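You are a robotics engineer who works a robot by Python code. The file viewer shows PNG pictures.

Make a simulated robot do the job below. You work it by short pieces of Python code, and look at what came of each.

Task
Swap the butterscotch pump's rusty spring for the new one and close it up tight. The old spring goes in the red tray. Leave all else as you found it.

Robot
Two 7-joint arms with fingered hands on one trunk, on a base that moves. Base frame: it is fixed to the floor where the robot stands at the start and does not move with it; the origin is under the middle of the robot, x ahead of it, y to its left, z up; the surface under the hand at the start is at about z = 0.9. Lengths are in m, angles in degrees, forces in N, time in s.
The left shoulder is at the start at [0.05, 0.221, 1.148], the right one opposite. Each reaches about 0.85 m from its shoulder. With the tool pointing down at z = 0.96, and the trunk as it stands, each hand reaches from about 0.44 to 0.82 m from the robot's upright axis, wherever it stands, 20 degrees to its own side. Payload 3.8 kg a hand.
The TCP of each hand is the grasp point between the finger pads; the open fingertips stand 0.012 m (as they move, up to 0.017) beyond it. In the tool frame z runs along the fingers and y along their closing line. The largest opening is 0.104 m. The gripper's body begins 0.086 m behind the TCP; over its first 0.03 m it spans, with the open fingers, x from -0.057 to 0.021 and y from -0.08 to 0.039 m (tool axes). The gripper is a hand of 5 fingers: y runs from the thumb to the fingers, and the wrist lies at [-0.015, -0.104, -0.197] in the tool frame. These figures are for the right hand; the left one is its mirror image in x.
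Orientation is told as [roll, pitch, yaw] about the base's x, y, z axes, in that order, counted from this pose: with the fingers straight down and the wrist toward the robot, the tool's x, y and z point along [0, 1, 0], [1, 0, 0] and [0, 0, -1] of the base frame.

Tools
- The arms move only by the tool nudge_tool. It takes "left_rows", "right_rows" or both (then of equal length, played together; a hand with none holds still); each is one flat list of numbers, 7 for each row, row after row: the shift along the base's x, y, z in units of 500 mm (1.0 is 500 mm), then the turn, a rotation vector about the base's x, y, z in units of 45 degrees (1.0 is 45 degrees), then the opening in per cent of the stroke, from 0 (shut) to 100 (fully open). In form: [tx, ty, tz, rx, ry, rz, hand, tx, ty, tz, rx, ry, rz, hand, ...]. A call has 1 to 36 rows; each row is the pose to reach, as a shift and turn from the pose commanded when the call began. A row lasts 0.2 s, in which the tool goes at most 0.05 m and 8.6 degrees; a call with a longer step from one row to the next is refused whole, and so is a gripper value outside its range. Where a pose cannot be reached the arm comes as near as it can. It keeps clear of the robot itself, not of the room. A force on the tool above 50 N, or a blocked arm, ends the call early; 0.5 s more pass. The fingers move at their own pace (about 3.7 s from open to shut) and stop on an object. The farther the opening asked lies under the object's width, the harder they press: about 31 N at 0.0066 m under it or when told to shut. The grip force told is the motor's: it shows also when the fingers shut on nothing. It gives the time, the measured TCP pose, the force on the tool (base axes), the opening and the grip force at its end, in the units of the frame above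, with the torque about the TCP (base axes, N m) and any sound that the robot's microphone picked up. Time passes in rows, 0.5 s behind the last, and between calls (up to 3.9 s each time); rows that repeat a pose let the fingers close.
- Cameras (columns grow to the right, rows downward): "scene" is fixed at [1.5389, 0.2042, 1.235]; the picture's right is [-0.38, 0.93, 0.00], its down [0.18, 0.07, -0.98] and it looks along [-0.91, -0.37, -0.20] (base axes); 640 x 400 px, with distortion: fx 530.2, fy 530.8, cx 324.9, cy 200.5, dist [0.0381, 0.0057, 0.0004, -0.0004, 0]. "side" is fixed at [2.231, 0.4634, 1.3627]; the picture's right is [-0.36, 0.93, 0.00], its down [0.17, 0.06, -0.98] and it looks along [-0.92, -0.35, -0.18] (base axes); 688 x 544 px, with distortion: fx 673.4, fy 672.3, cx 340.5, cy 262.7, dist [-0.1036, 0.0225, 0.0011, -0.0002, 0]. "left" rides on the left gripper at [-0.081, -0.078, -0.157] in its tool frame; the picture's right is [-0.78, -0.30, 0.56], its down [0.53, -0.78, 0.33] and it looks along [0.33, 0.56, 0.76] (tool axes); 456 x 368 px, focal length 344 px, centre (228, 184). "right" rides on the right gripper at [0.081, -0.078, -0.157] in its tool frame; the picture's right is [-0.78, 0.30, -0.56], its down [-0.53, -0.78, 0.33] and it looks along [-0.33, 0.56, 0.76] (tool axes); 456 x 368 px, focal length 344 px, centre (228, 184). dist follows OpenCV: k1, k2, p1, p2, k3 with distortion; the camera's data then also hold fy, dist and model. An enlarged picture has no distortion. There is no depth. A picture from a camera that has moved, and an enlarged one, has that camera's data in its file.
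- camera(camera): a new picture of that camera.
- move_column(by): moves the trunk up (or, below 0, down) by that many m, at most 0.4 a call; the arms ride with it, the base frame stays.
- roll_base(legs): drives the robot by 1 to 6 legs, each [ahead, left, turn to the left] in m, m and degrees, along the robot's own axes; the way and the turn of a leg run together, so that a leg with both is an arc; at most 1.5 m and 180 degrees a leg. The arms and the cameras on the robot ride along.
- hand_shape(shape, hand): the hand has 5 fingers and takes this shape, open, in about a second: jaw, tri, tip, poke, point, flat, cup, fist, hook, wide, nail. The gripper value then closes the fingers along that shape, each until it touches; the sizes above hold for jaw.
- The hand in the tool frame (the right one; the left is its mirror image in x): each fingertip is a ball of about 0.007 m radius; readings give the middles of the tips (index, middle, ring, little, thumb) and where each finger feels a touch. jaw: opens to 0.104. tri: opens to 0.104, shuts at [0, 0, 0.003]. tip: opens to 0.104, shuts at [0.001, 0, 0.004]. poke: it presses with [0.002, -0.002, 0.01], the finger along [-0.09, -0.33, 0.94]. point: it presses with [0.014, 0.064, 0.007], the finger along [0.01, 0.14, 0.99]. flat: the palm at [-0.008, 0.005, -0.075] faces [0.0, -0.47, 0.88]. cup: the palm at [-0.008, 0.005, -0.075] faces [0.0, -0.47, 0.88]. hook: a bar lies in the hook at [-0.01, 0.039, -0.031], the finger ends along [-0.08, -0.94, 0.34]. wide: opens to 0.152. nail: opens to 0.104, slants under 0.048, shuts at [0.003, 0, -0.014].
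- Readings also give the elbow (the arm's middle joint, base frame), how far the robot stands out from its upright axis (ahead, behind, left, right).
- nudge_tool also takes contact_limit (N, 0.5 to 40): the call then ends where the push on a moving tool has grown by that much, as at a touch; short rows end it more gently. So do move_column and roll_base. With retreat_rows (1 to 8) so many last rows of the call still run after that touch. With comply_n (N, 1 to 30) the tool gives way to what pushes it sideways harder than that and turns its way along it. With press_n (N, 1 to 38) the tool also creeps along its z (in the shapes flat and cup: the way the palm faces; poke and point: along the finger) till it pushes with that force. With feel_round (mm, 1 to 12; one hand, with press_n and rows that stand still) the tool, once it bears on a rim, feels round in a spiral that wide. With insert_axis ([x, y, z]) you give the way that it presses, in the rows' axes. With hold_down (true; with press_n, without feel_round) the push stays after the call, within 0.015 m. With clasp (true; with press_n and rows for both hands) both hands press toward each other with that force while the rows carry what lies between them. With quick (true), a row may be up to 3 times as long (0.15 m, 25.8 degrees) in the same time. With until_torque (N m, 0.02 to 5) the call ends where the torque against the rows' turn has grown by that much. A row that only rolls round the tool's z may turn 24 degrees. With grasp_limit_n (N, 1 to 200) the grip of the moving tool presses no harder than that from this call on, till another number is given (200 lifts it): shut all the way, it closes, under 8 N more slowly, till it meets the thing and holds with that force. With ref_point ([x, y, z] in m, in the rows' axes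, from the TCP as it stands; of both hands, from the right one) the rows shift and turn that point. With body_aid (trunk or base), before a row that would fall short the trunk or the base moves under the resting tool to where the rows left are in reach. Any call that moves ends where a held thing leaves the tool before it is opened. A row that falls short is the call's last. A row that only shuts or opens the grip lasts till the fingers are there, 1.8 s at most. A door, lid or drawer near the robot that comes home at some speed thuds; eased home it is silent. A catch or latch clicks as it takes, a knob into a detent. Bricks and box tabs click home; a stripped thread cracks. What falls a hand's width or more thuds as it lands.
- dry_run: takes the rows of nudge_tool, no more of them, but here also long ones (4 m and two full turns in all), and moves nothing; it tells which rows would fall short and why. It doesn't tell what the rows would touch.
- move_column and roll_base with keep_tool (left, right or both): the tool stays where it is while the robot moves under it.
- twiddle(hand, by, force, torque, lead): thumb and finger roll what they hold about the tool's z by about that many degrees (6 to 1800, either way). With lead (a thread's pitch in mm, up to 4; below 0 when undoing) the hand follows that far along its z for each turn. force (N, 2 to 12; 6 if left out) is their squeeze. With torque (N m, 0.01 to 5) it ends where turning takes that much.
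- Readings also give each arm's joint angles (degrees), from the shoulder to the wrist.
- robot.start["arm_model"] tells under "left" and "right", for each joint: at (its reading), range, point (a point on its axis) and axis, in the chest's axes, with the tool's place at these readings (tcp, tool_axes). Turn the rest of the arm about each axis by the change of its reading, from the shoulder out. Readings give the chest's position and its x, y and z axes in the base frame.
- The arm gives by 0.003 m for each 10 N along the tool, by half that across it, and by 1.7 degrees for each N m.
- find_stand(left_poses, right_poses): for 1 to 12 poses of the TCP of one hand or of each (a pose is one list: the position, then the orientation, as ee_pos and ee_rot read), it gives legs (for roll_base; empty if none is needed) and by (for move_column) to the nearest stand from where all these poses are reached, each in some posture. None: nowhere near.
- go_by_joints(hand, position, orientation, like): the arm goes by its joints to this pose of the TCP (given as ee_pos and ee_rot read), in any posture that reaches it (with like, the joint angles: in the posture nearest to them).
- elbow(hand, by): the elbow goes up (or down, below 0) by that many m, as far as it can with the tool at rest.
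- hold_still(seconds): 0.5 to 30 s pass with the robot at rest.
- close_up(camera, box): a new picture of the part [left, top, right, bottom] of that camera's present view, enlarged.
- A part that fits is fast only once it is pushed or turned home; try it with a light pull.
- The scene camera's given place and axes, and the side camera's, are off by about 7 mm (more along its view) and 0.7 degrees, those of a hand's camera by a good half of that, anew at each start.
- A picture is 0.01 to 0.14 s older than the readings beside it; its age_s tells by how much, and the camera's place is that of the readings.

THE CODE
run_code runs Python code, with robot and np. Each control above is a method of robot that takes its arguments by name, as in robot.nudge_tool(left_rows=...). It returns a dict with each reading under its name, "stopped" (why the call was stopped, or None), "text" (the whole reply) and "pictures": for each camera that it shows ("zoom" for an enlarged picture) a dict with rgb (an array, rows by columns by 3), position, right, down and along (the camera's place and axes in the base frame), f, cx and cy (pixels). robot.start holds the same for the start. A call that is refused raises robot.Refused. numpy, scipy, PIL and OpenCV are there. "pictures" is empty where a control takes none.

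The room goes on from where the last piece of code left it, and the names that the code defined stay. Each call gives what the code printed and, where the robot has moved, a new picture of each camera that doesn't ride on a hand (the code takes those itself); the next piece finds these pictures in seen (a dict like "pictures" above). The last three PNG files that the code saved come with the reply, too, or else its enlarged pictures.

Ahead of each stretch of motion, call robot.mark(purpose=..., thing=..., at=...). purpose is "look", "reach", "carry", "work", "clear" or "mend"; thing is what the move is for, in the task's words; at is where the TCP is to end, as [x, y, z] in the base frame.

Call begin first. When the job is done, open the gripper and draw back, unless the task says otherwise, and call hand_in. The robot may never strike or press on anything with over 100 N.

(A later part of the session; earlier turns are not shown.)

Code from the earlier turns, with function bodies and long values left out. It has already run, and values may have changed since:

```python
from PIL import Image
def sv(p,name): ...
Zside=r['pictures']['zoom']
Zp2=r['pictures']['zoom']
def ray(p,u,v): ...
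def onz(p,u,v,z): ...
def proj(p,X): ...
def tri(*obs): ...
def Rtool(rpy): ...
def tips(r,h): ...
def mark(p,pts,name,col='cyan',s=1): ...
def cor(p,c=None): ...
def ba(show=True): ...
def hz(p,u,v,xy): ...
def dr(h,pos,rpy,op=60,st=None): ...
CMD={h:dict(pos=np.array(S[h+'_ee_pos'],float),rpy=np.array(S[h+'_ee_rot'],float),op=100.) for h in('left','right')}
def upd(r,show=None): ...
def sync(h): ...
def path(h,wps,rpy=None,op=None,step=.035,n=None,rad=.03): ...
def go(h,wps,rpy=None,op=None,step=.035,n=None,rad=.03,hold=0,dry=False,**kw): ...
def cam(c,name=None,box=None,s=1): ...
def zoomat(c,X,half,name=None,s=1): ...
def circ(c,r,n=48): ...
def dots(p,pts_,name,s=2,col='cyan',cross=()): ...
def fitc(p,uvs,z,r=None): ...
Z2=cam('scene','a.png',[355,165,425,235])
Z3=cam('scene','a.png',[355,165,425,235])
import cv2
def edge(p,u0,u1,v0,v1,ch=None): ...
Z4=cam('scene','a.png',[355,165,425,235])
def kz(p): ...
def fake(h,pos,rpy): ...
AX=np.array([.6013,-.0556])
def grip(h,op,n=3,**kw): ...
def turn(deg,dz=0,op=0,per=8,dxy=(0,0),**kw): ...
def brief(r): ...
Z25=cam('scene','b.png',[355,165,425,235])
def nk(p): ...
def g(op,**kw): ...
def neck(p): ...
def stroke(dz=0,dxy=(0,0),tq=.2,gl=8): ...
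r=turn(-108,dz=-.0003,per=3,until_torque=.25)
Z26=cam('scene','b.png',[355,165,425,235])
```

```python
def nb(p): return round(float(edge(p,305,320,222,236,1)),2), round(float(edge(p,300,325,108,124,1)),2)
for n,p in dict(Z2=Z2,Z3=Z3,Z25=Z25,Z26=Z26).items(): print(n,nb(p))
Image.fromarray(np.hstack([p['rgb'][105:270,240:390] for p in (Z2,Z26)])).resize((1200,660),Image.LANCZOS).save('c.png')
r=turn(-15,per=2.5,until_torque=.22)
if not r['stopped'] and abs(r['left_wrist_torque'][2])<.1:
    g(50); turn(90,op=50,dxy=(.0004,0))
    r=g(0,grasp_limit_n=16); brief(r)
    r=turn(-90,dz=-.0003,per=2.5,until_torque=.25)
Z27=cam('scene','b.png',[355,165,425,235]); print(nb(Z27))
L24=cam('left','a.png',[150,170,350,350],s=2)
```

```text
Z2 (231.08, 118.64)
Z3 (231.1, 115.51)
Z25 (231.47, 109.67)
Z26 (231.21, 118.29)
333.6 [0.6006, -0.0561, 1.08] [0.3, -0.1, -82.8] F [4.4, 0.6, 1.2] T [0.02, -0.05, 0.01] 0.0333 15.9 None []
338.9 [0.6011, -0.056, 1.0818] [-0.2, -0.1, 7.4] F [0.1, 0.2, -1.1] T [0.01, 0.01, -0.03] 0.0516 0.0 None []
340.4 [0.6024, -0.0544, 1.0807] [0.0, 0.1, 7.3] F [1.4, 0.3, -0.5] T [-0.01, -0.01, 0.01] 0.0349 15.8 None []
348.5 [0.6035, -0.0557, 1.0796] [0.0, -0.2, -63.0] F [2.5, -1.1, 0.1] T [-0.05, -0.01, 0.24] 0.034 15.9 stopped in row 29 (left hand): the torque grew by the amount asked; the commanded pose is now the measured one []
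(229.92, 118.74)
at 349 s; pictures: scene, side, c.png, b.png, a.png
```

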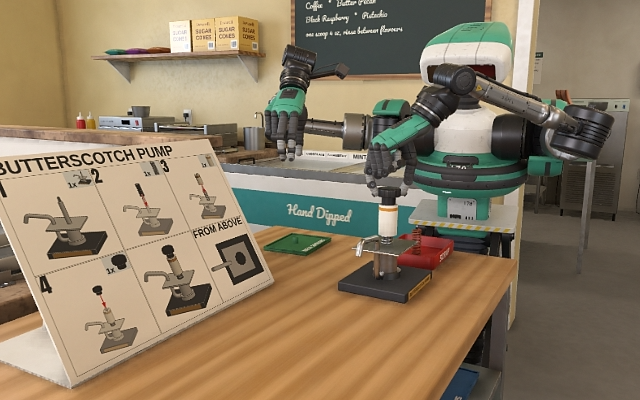

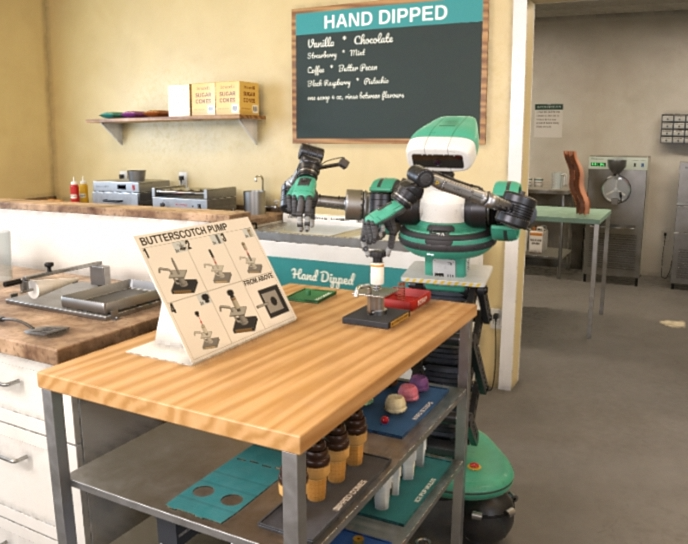

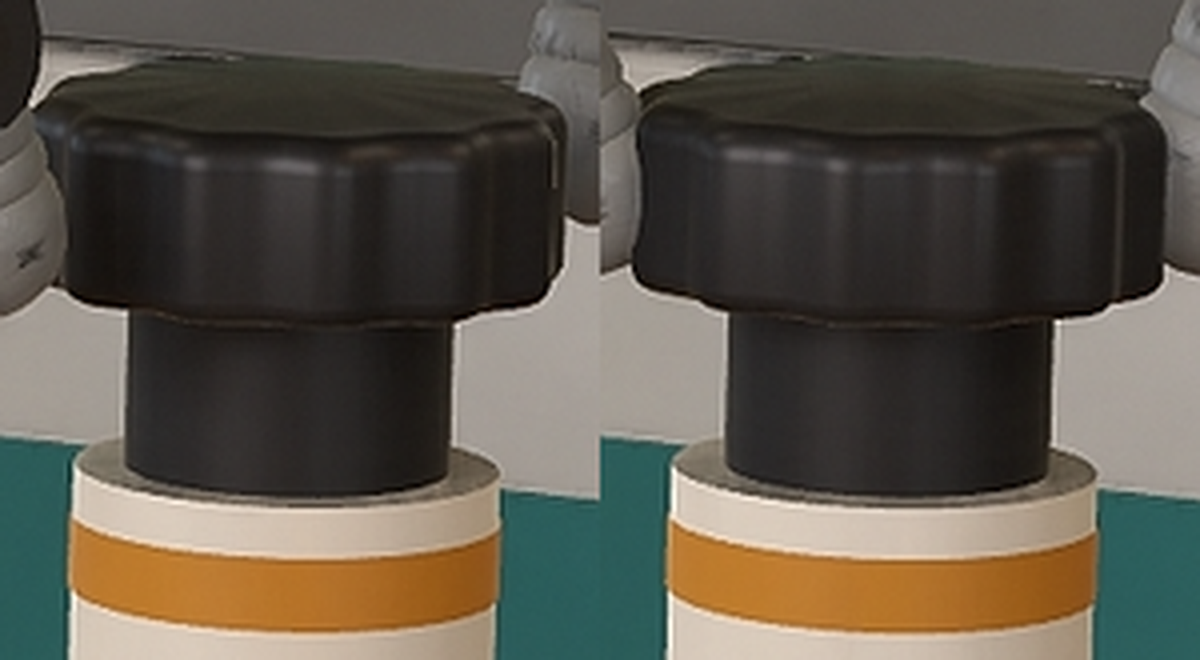

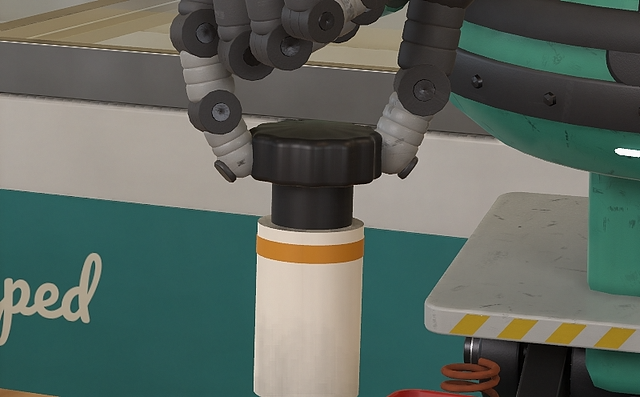

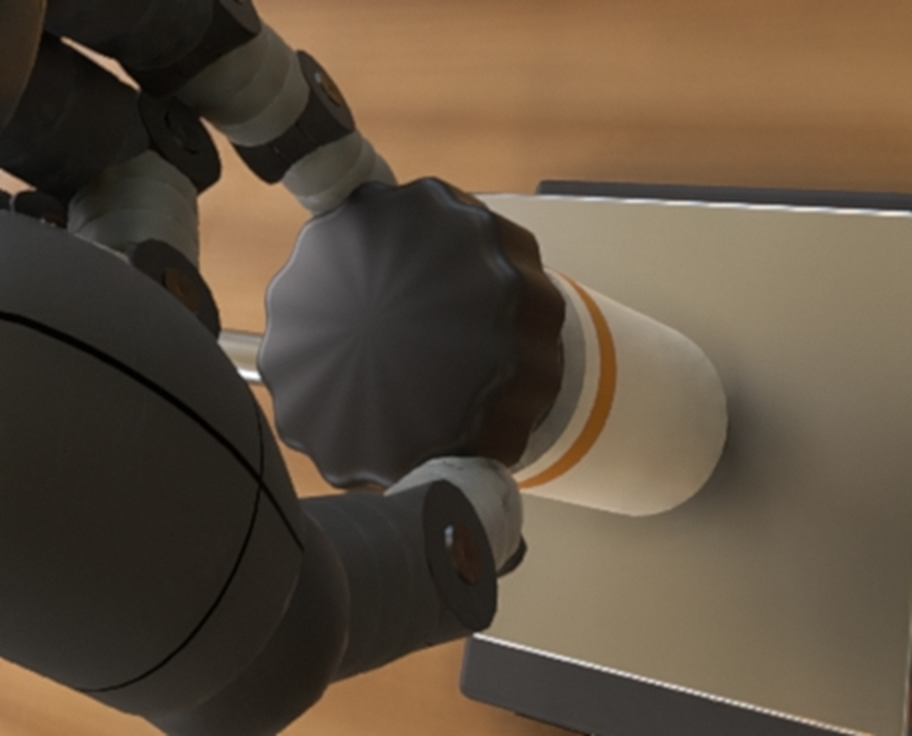

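```python
def lobes(p,z=1.0835):
    # knob angle (mod 30 deg) from its silhouette on the side away from the camera
    q=cor(p); g_=p['rgb'].astype(float); o=np.array(q['position'])
    a0=np.arctan2(AX[1]-o[1],AX[0]-o[0])
    return a0
def prof(p):
    g_=p['rgb'].astype(float).mean(2); return g_[143:175,262:372].mean(0)
def vprof(p): return p['rgb'].astype(float).mean(2)[218:236,296:328].mean(1)
for n,p in dict(Z2=Z2,Z3=Z3,Z26=Z26,Z27=Z27).items(): print(n,vprof(p).round())
Image.fromarray(np.vstack([p['rgb'][110:240,240:390] for p in (Z2,Z27)])).resize((600,1040),Image.LANCZOS).point(lambda v:min(255,v*2)).save('c.png')
Image.fromarray(np.hstack([p['rgb'][105:270,240:390] for p in (Z2,Z27)])).resize((1200,660),Image.LANCZOS).save('b.png')
```

```text
Z2 [ 44.  44.  44.  44.  44.  44.  43.  43.  44.  42.  37.  88. 105. 109.
 205. 195. 192. 192.]
Z3 [ 44.  43.  43.  43.  43.  43.  43.  43.  43.  36.  67.  99.  73. 124.
 206. 189. 189. 189.]
Z26 [ 44.  44.  43.  44.  43.  43.  43.  43.  43.  40.  39.  94. 102.  91.
 196. 199. 192. 193.]
Z27 [ 44.  44.  44.  44.  43.  43.  43.  43.  43.  44.  33.  58. 121.  90.
 152. 208. 192. 193.]
at 349 s; pictures: c.png, b.png
```

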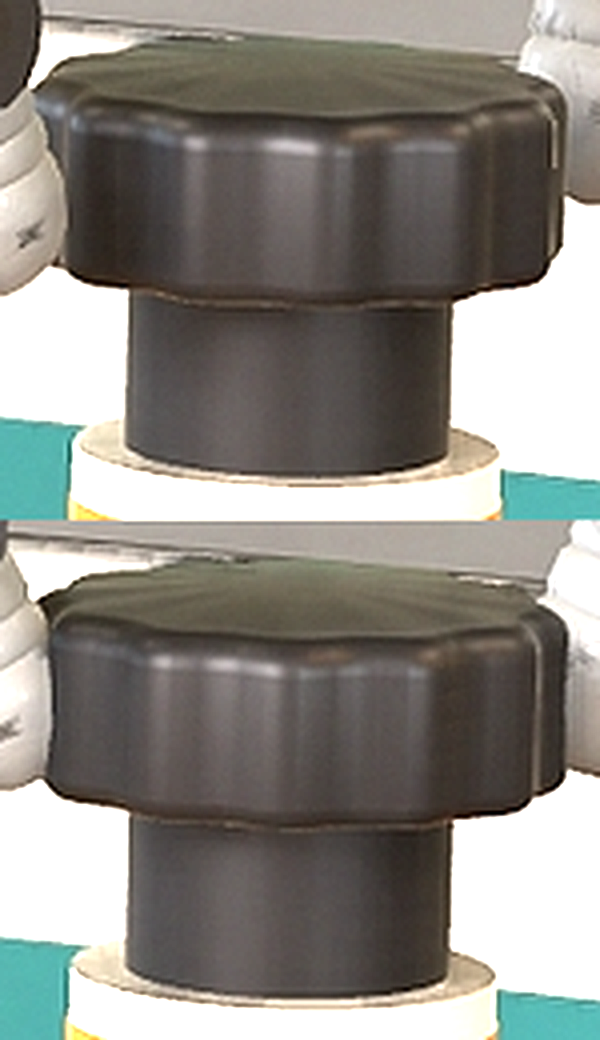

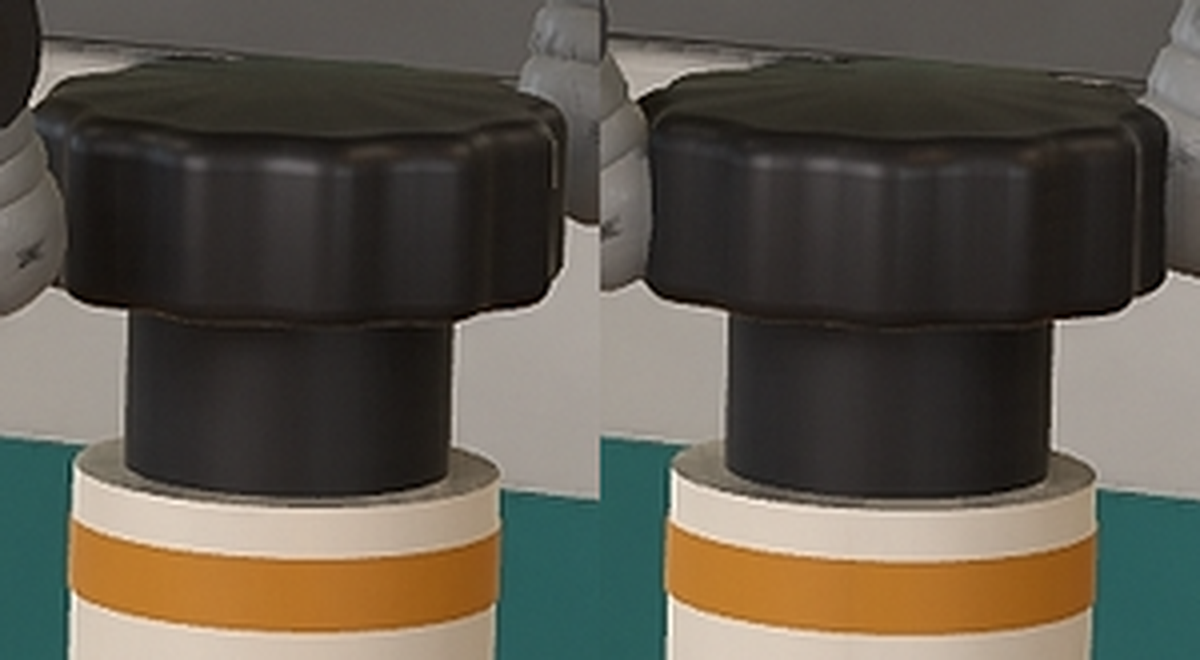

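```python
r=turn(-10,per=1.25,until_torque=.12)
Z28=cam('scene','a.png',[355,165,425,235]); print(vprof(Z28).round())
L25=cam('left','b.png',[150,170,350,350],s=2)
Image.fromarray(np.vstack([p['rgb'][110:240,240:390] for p in (Z27,Z28)])).resize((600,1040),Image.LANCZOS).point(lambda v:min(255,v*2)).save('c.png')
print(r['text'])
```

```text
351.7 [0.6039, -0.0561, 1.0795] [0.1, -0.5, -70.7] F [2.1, -1.5, 0.3] T [-0.02, -0.02, 0.37] 0.0336 15.8 stopped in row 8 (left hand): the torque grew by the amount asked; the commanded pose is now the measured one []
[ 44.  44.  44.  44.  44.  43.  43.  43.  43.  43.  33.  59. 122.  92.
 148. 209. 192. 193.]
time: 351.7
left_ee_pos: [0.6039, -0.0561, 1.0795]
left_ee_rot: [0.1, -0.5, -70.7]
left_contact_force: [2.1, -1.5, 0.3]
left_wrist_torque: [-0.02, -0.02, 0.37]
left_grip_width: 0.0336
left_finger_force: 15.8
left_shape: tip
left_fingertips: [[0.0002, 0.0236, 0.0046], [0.0089, -0.0018, -0.0589], [0.0254, -0.0038, -0.0658], [0.0365, -0.0055, -0.0699], [-0.0016, -0.0262, 0.0036]]
left_touch: [[-0.0012, 0.0195, 0.0043], -, -, -, [-0.0013, -0.0219, 0.0029]]
left_joint angles: [102.0, 11.3, -70.8, 57.4, 97.8, -74.5, -24.8]
left_elbow: [0.3413, 0.2486, 1.1756]
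right_ee_pos: [0.5203, -0.287, 1.1296]
right_ee_rot: [-0.1, 0.1, 10.0]
right_contact_force: [0.0, -0.8, 0.0]
right_wrist_torque: [0.01, -0.02, 0.02]
right_grip_width: 0.0758
right_finger_force: 0.1
right_shape: tri
right_fingertips: [[0.0076, 0.0428, 0.0038], [-0.0092, 0.0445, 0.0039], [-0.025, -0.0071, -0.0561], [-0.0356, -0.008, -0.0614], [0.0009, -0.0452, 0.0018]]
right_joint angles: [106.0, 68.9, -68.4, 105.7, -96.2, 84.1, -153.3]
right_elbow: [0.1803, -0.485, 1.1747]
left joints allow a turn about the tool's z of: [20.0, -130.0]
trunk travel left (down, up): [-0.224, 0.233]
robot x, y, heading: [-0.0019, -0.0015, -0.1]
stands out: [0.669, 0.316, 0.328, 0.555]
chest position: [0.013, -0.0004, 1.1517]
chest axes: [[0.9897, 0.0, -0.1429], [0.0, 1.0, 0.0003], [0.1429, -0.0003, 0.9897]]
stopped in row 8 (left hand): the torque grew by the amount asked; the commanded pose is now the measured one
at 352 s; pictures: scene, side, a.png, b.png, c.png
```

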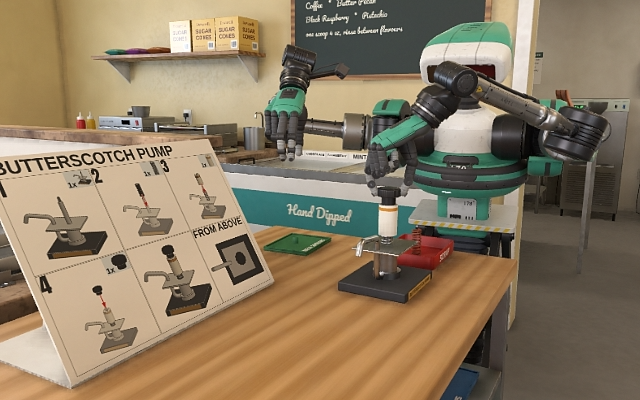

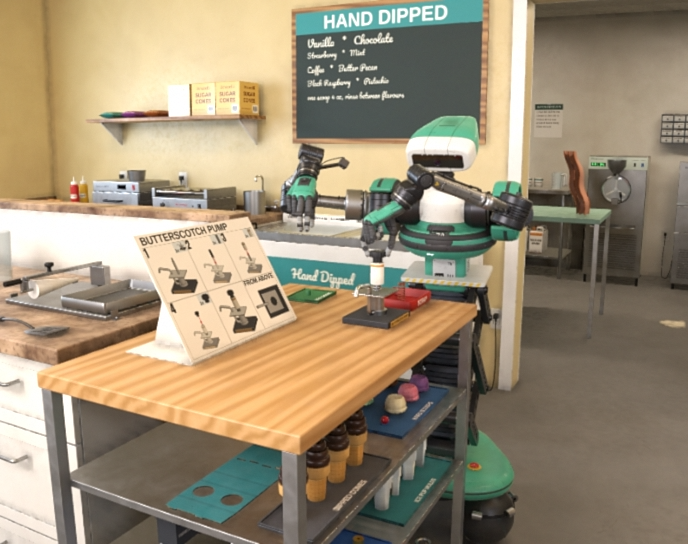

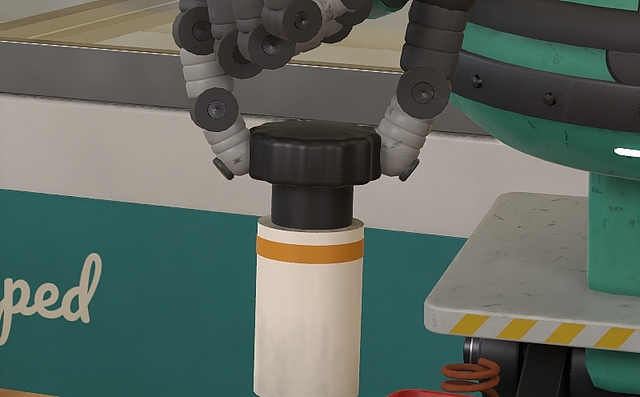

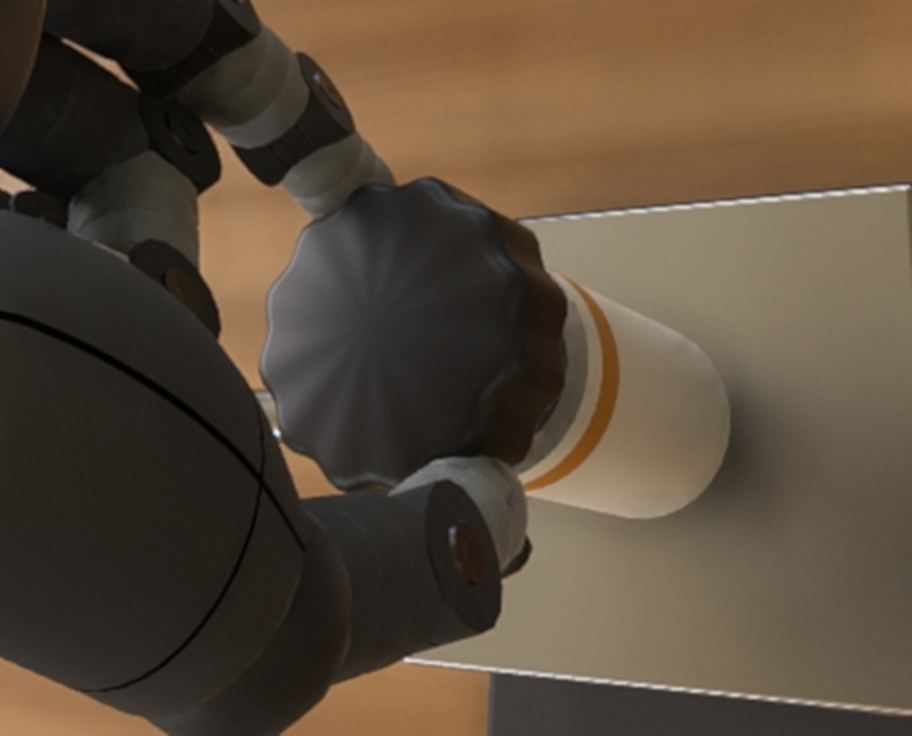

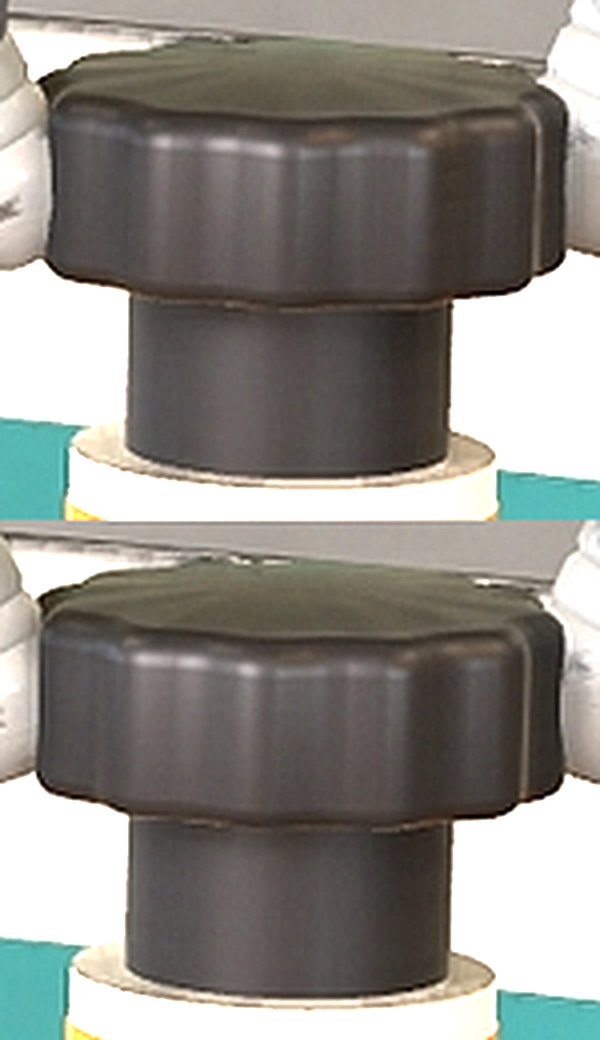

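```python
def shift(a,b,box):
    u0,v0,u1,v1=box
    A=cv2.GaussianBlur(a['rgb'][...,2].astype(np.float32),(0,0),1.2)[v0:v1,u0:u1]; B=cv2.GaussianBlur(b['rgb'][...,2].astype(np.float32),(0,0),1.2)[v0:v1,u0:u1]
    W=np.eye(2,3,dtype=np.float32); cc,W=cv2.findTransformECC(A,B,W,cv2.MOTION_TRANSLATION,(3,200,1e-7),None,1); return W[:,2].round(2),round(cc,3)
stripe=(248,240,374,275)
print('start: loose->tight',shift(Z4,Z2,stripe),shift(Z4,Z3,stripe))
print('now: loose->tight',shift(Z25,Z26,stripe),shift(Z25,Z27,stripe),shift(Z25,Z28,stripe))
print([float(kz(p)[2]) for p in (Z2,Z3,Z4,Z25,Z26,Z27,Z28)])
Zn=cam('scene','a.png',[355,180,420,260])
print('plate',shift(Zp2,Zn,(130,270,290,390)))
```

```text
start: loose->tight (array([-0.07,  0.17], dtype=float32), 0.997) (array([0.02, 0.01], dtype=float32), 1.0)
now: loose->tight (array([ 0.1 , -0.02], dtype=float32), 1.0) (array([-0.03,  0.44], dtype=float32), 0.978) (array([-0.01,  0.48], dtype=float32), 0.975)
[262.65, 262.34, 262.34, 262.8, 262.8, 263.16, 263.18]
plate (array([-0.  , -0.13], dtype=float32), 0.993)
at 352 s; pictures: a.png
```

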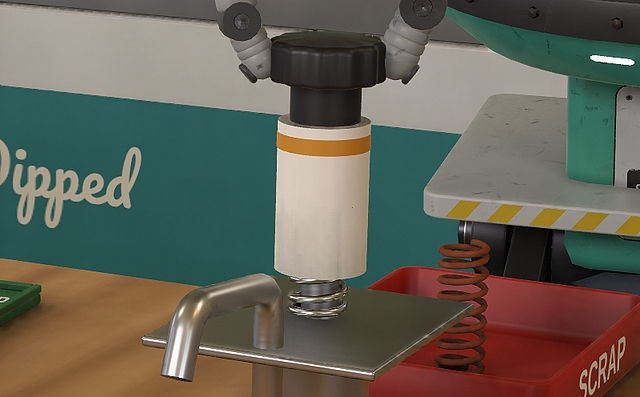

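```python
robot.mark(purpose='clear',thing="butterscotch pump's knob",at=[.57,.13,1.15])
g(56,grasp_limit_n=200); sync('left')
r=go('left',[CMD['left']['pos']+[0,0,.06],[.57,.13,1.15]],rpy=[0,0,-55],op=85,rad=.03)
Z29=cam('scene','a.png',[355,165,425,235]); print(vprof(Z29).round(),kz(Z29))
z=cam('scene','b.png',[255,175,465,315])
L26=cam('left','c.png',s=2)
```

```text
time: 355.9
left_ee_pos: [0.5681, 0.1302, 1.1515]
left_ee_rot: [0.0, 0.1, -54.9]
left_contact_force: [-0.1, 0.9, 0.4]
left_wrist_torque: [0.03, -0.02, 0.02]
left_grip_width: 0.0904
left_finger_force: 0.1
left_shape: tip
left_fingertips: [[-0.0006, 0.0507, 0.0037], [0.0093, -0.0038, -0.0462], [0.0252, -0.0074, -0.0559], [0.0355, -0.0091, -0.0624], [0.0004, -0.051, 0.0029]]
left_joint angles: [105.5, 40.4, -65.7, 80.3, 99.0, -83.4, -11.8]
left_elbow: [0.2882, 0.3889, 1.1852]
left joints allow a turn about the tool's z of: [60.0, -160.0]
[ 44.  44.  44.  44.  43.  43.  43.  43.  43.  42.  36.  76. 110.  82.
 183. 202. 192. 193.] [np.float64(182.86), np.float64(179.15), np.float64(262.8)]
at 356 s; pictures: scene, side, a.png, b.png, c.png
```

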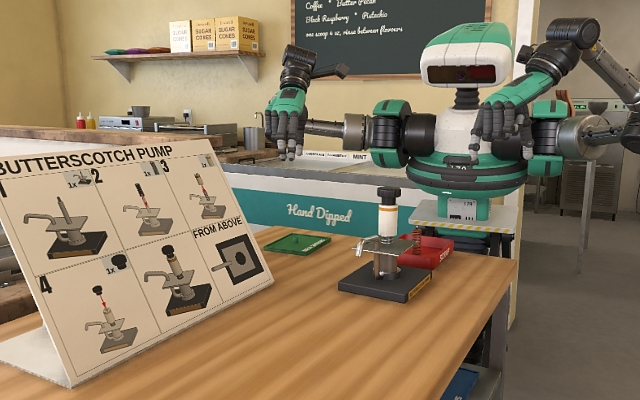

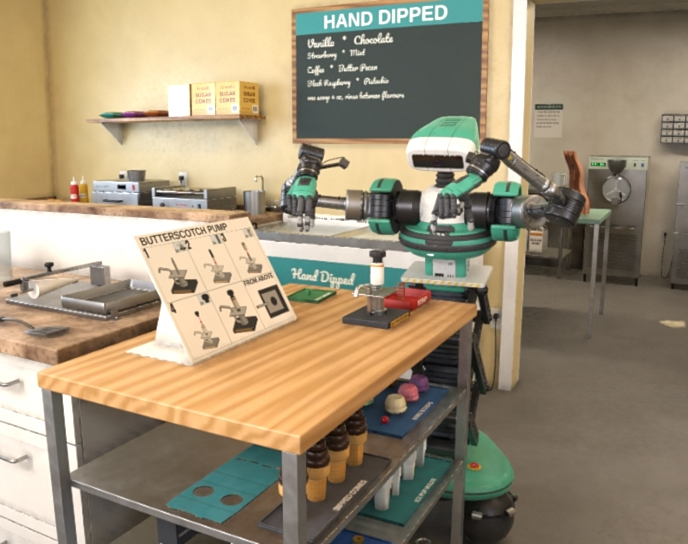

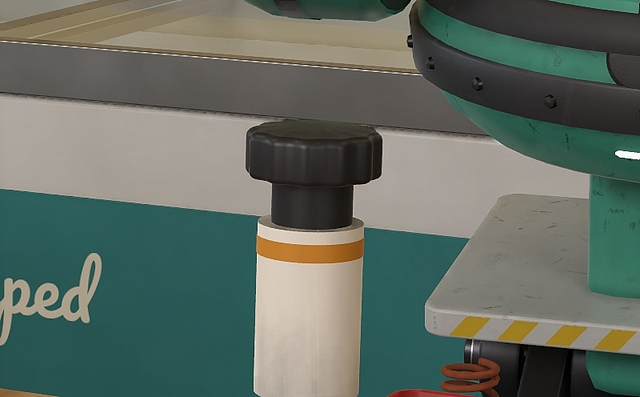

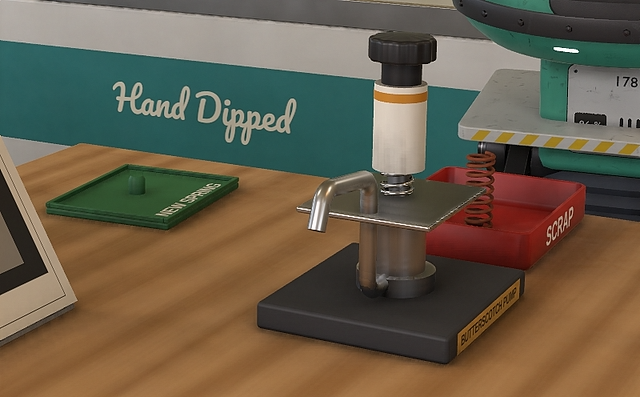

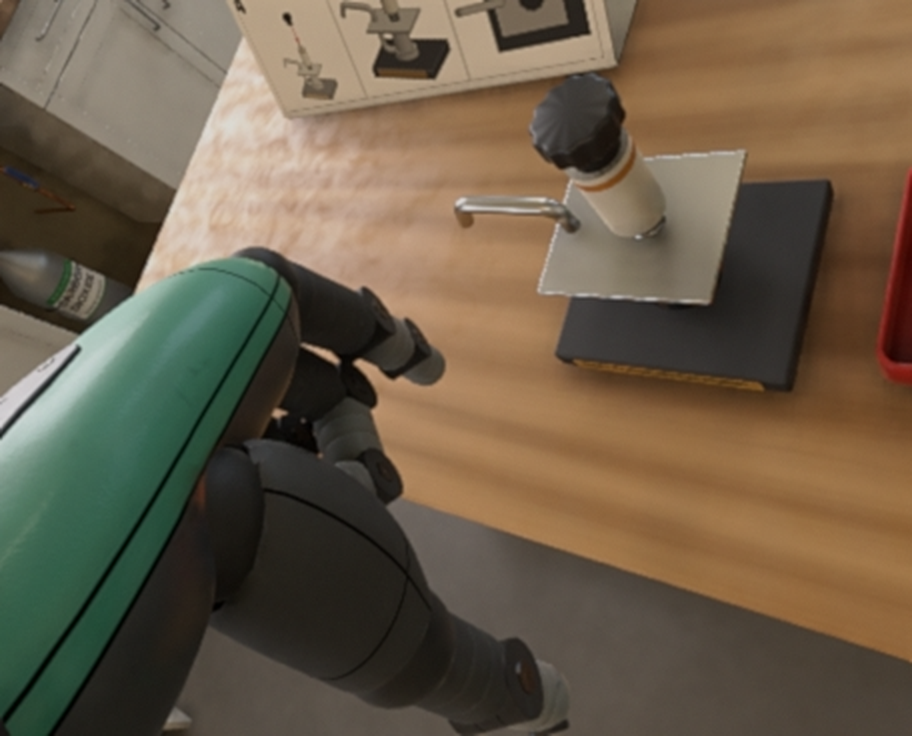

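```python
Image.fromarray(np.vstack([p['rgb'][110:240,240:390] for p in (Z2,Z28,Z29)])).resize((450,1170),Image.LANCZOS).point(lambda v:min(255,v*2)).save('a.png')
Zn=cam('scene',None,[355,180,420,260])
Image.fromarray(np.vstack([p['rgb'][22:140,255:400] for p in (Zp2,Zn)])).resize((580,944),Image.LANCZOS).point(lambda v:min(255,v*2)).save('b.png')
for p in (Zp2,Zn): print(p['rgb'].astype(float).mean(2)[118:134,310:340].mean(1).round())
Zs2=cam('side',None,[280,235,440,340])
for p in (Zside,Zs2): print(p['rgb'].astype(float).mean(2)[158:172,410:428].mean(1).round())
```

```text
[ 43.  43.  43.  43.  43.  43.  43.  31.  88. 108. 152. 208. 191. 193.
 193. 193.]
[ 43.  42.  42.  42.  42.  42.  42.  30.  87. 112. 115. 208. 193. 193.
 194. 194.]
[ 53.  52.  52.  51.  51.  50.  46.  69. 135. 225. 232. 228. 227. 227.]
[ 53.  52.  51.  51.  50.  49.  46.  63. 125. 215. 232. 228. 227. 228.]
at 356 s; pictures: a.png, b.png
```

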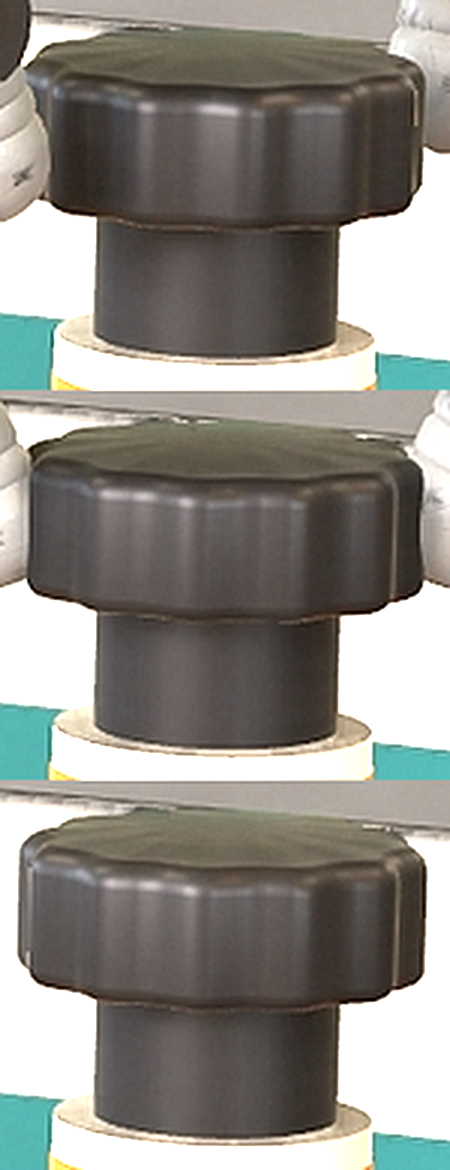

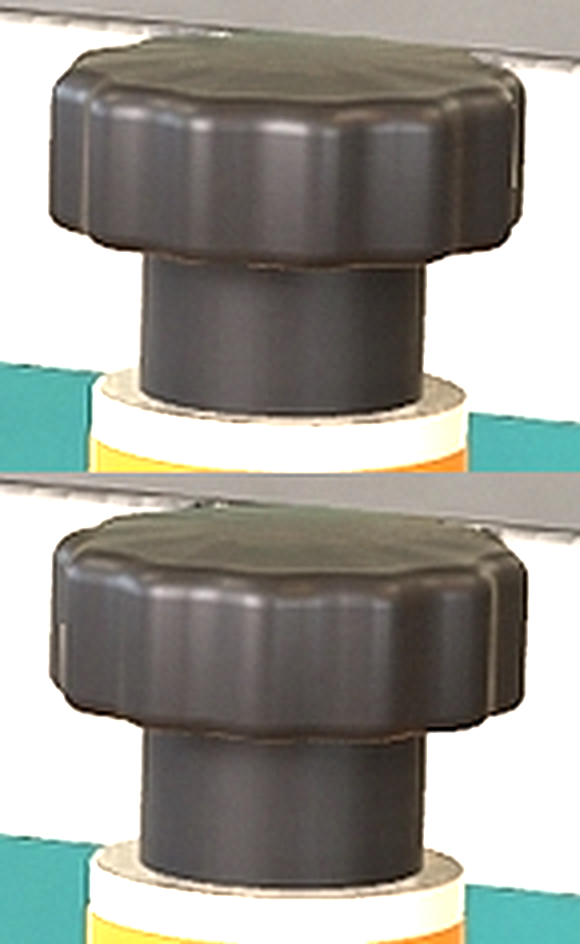

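Request:
hand_in()

```text
Handed in.
```

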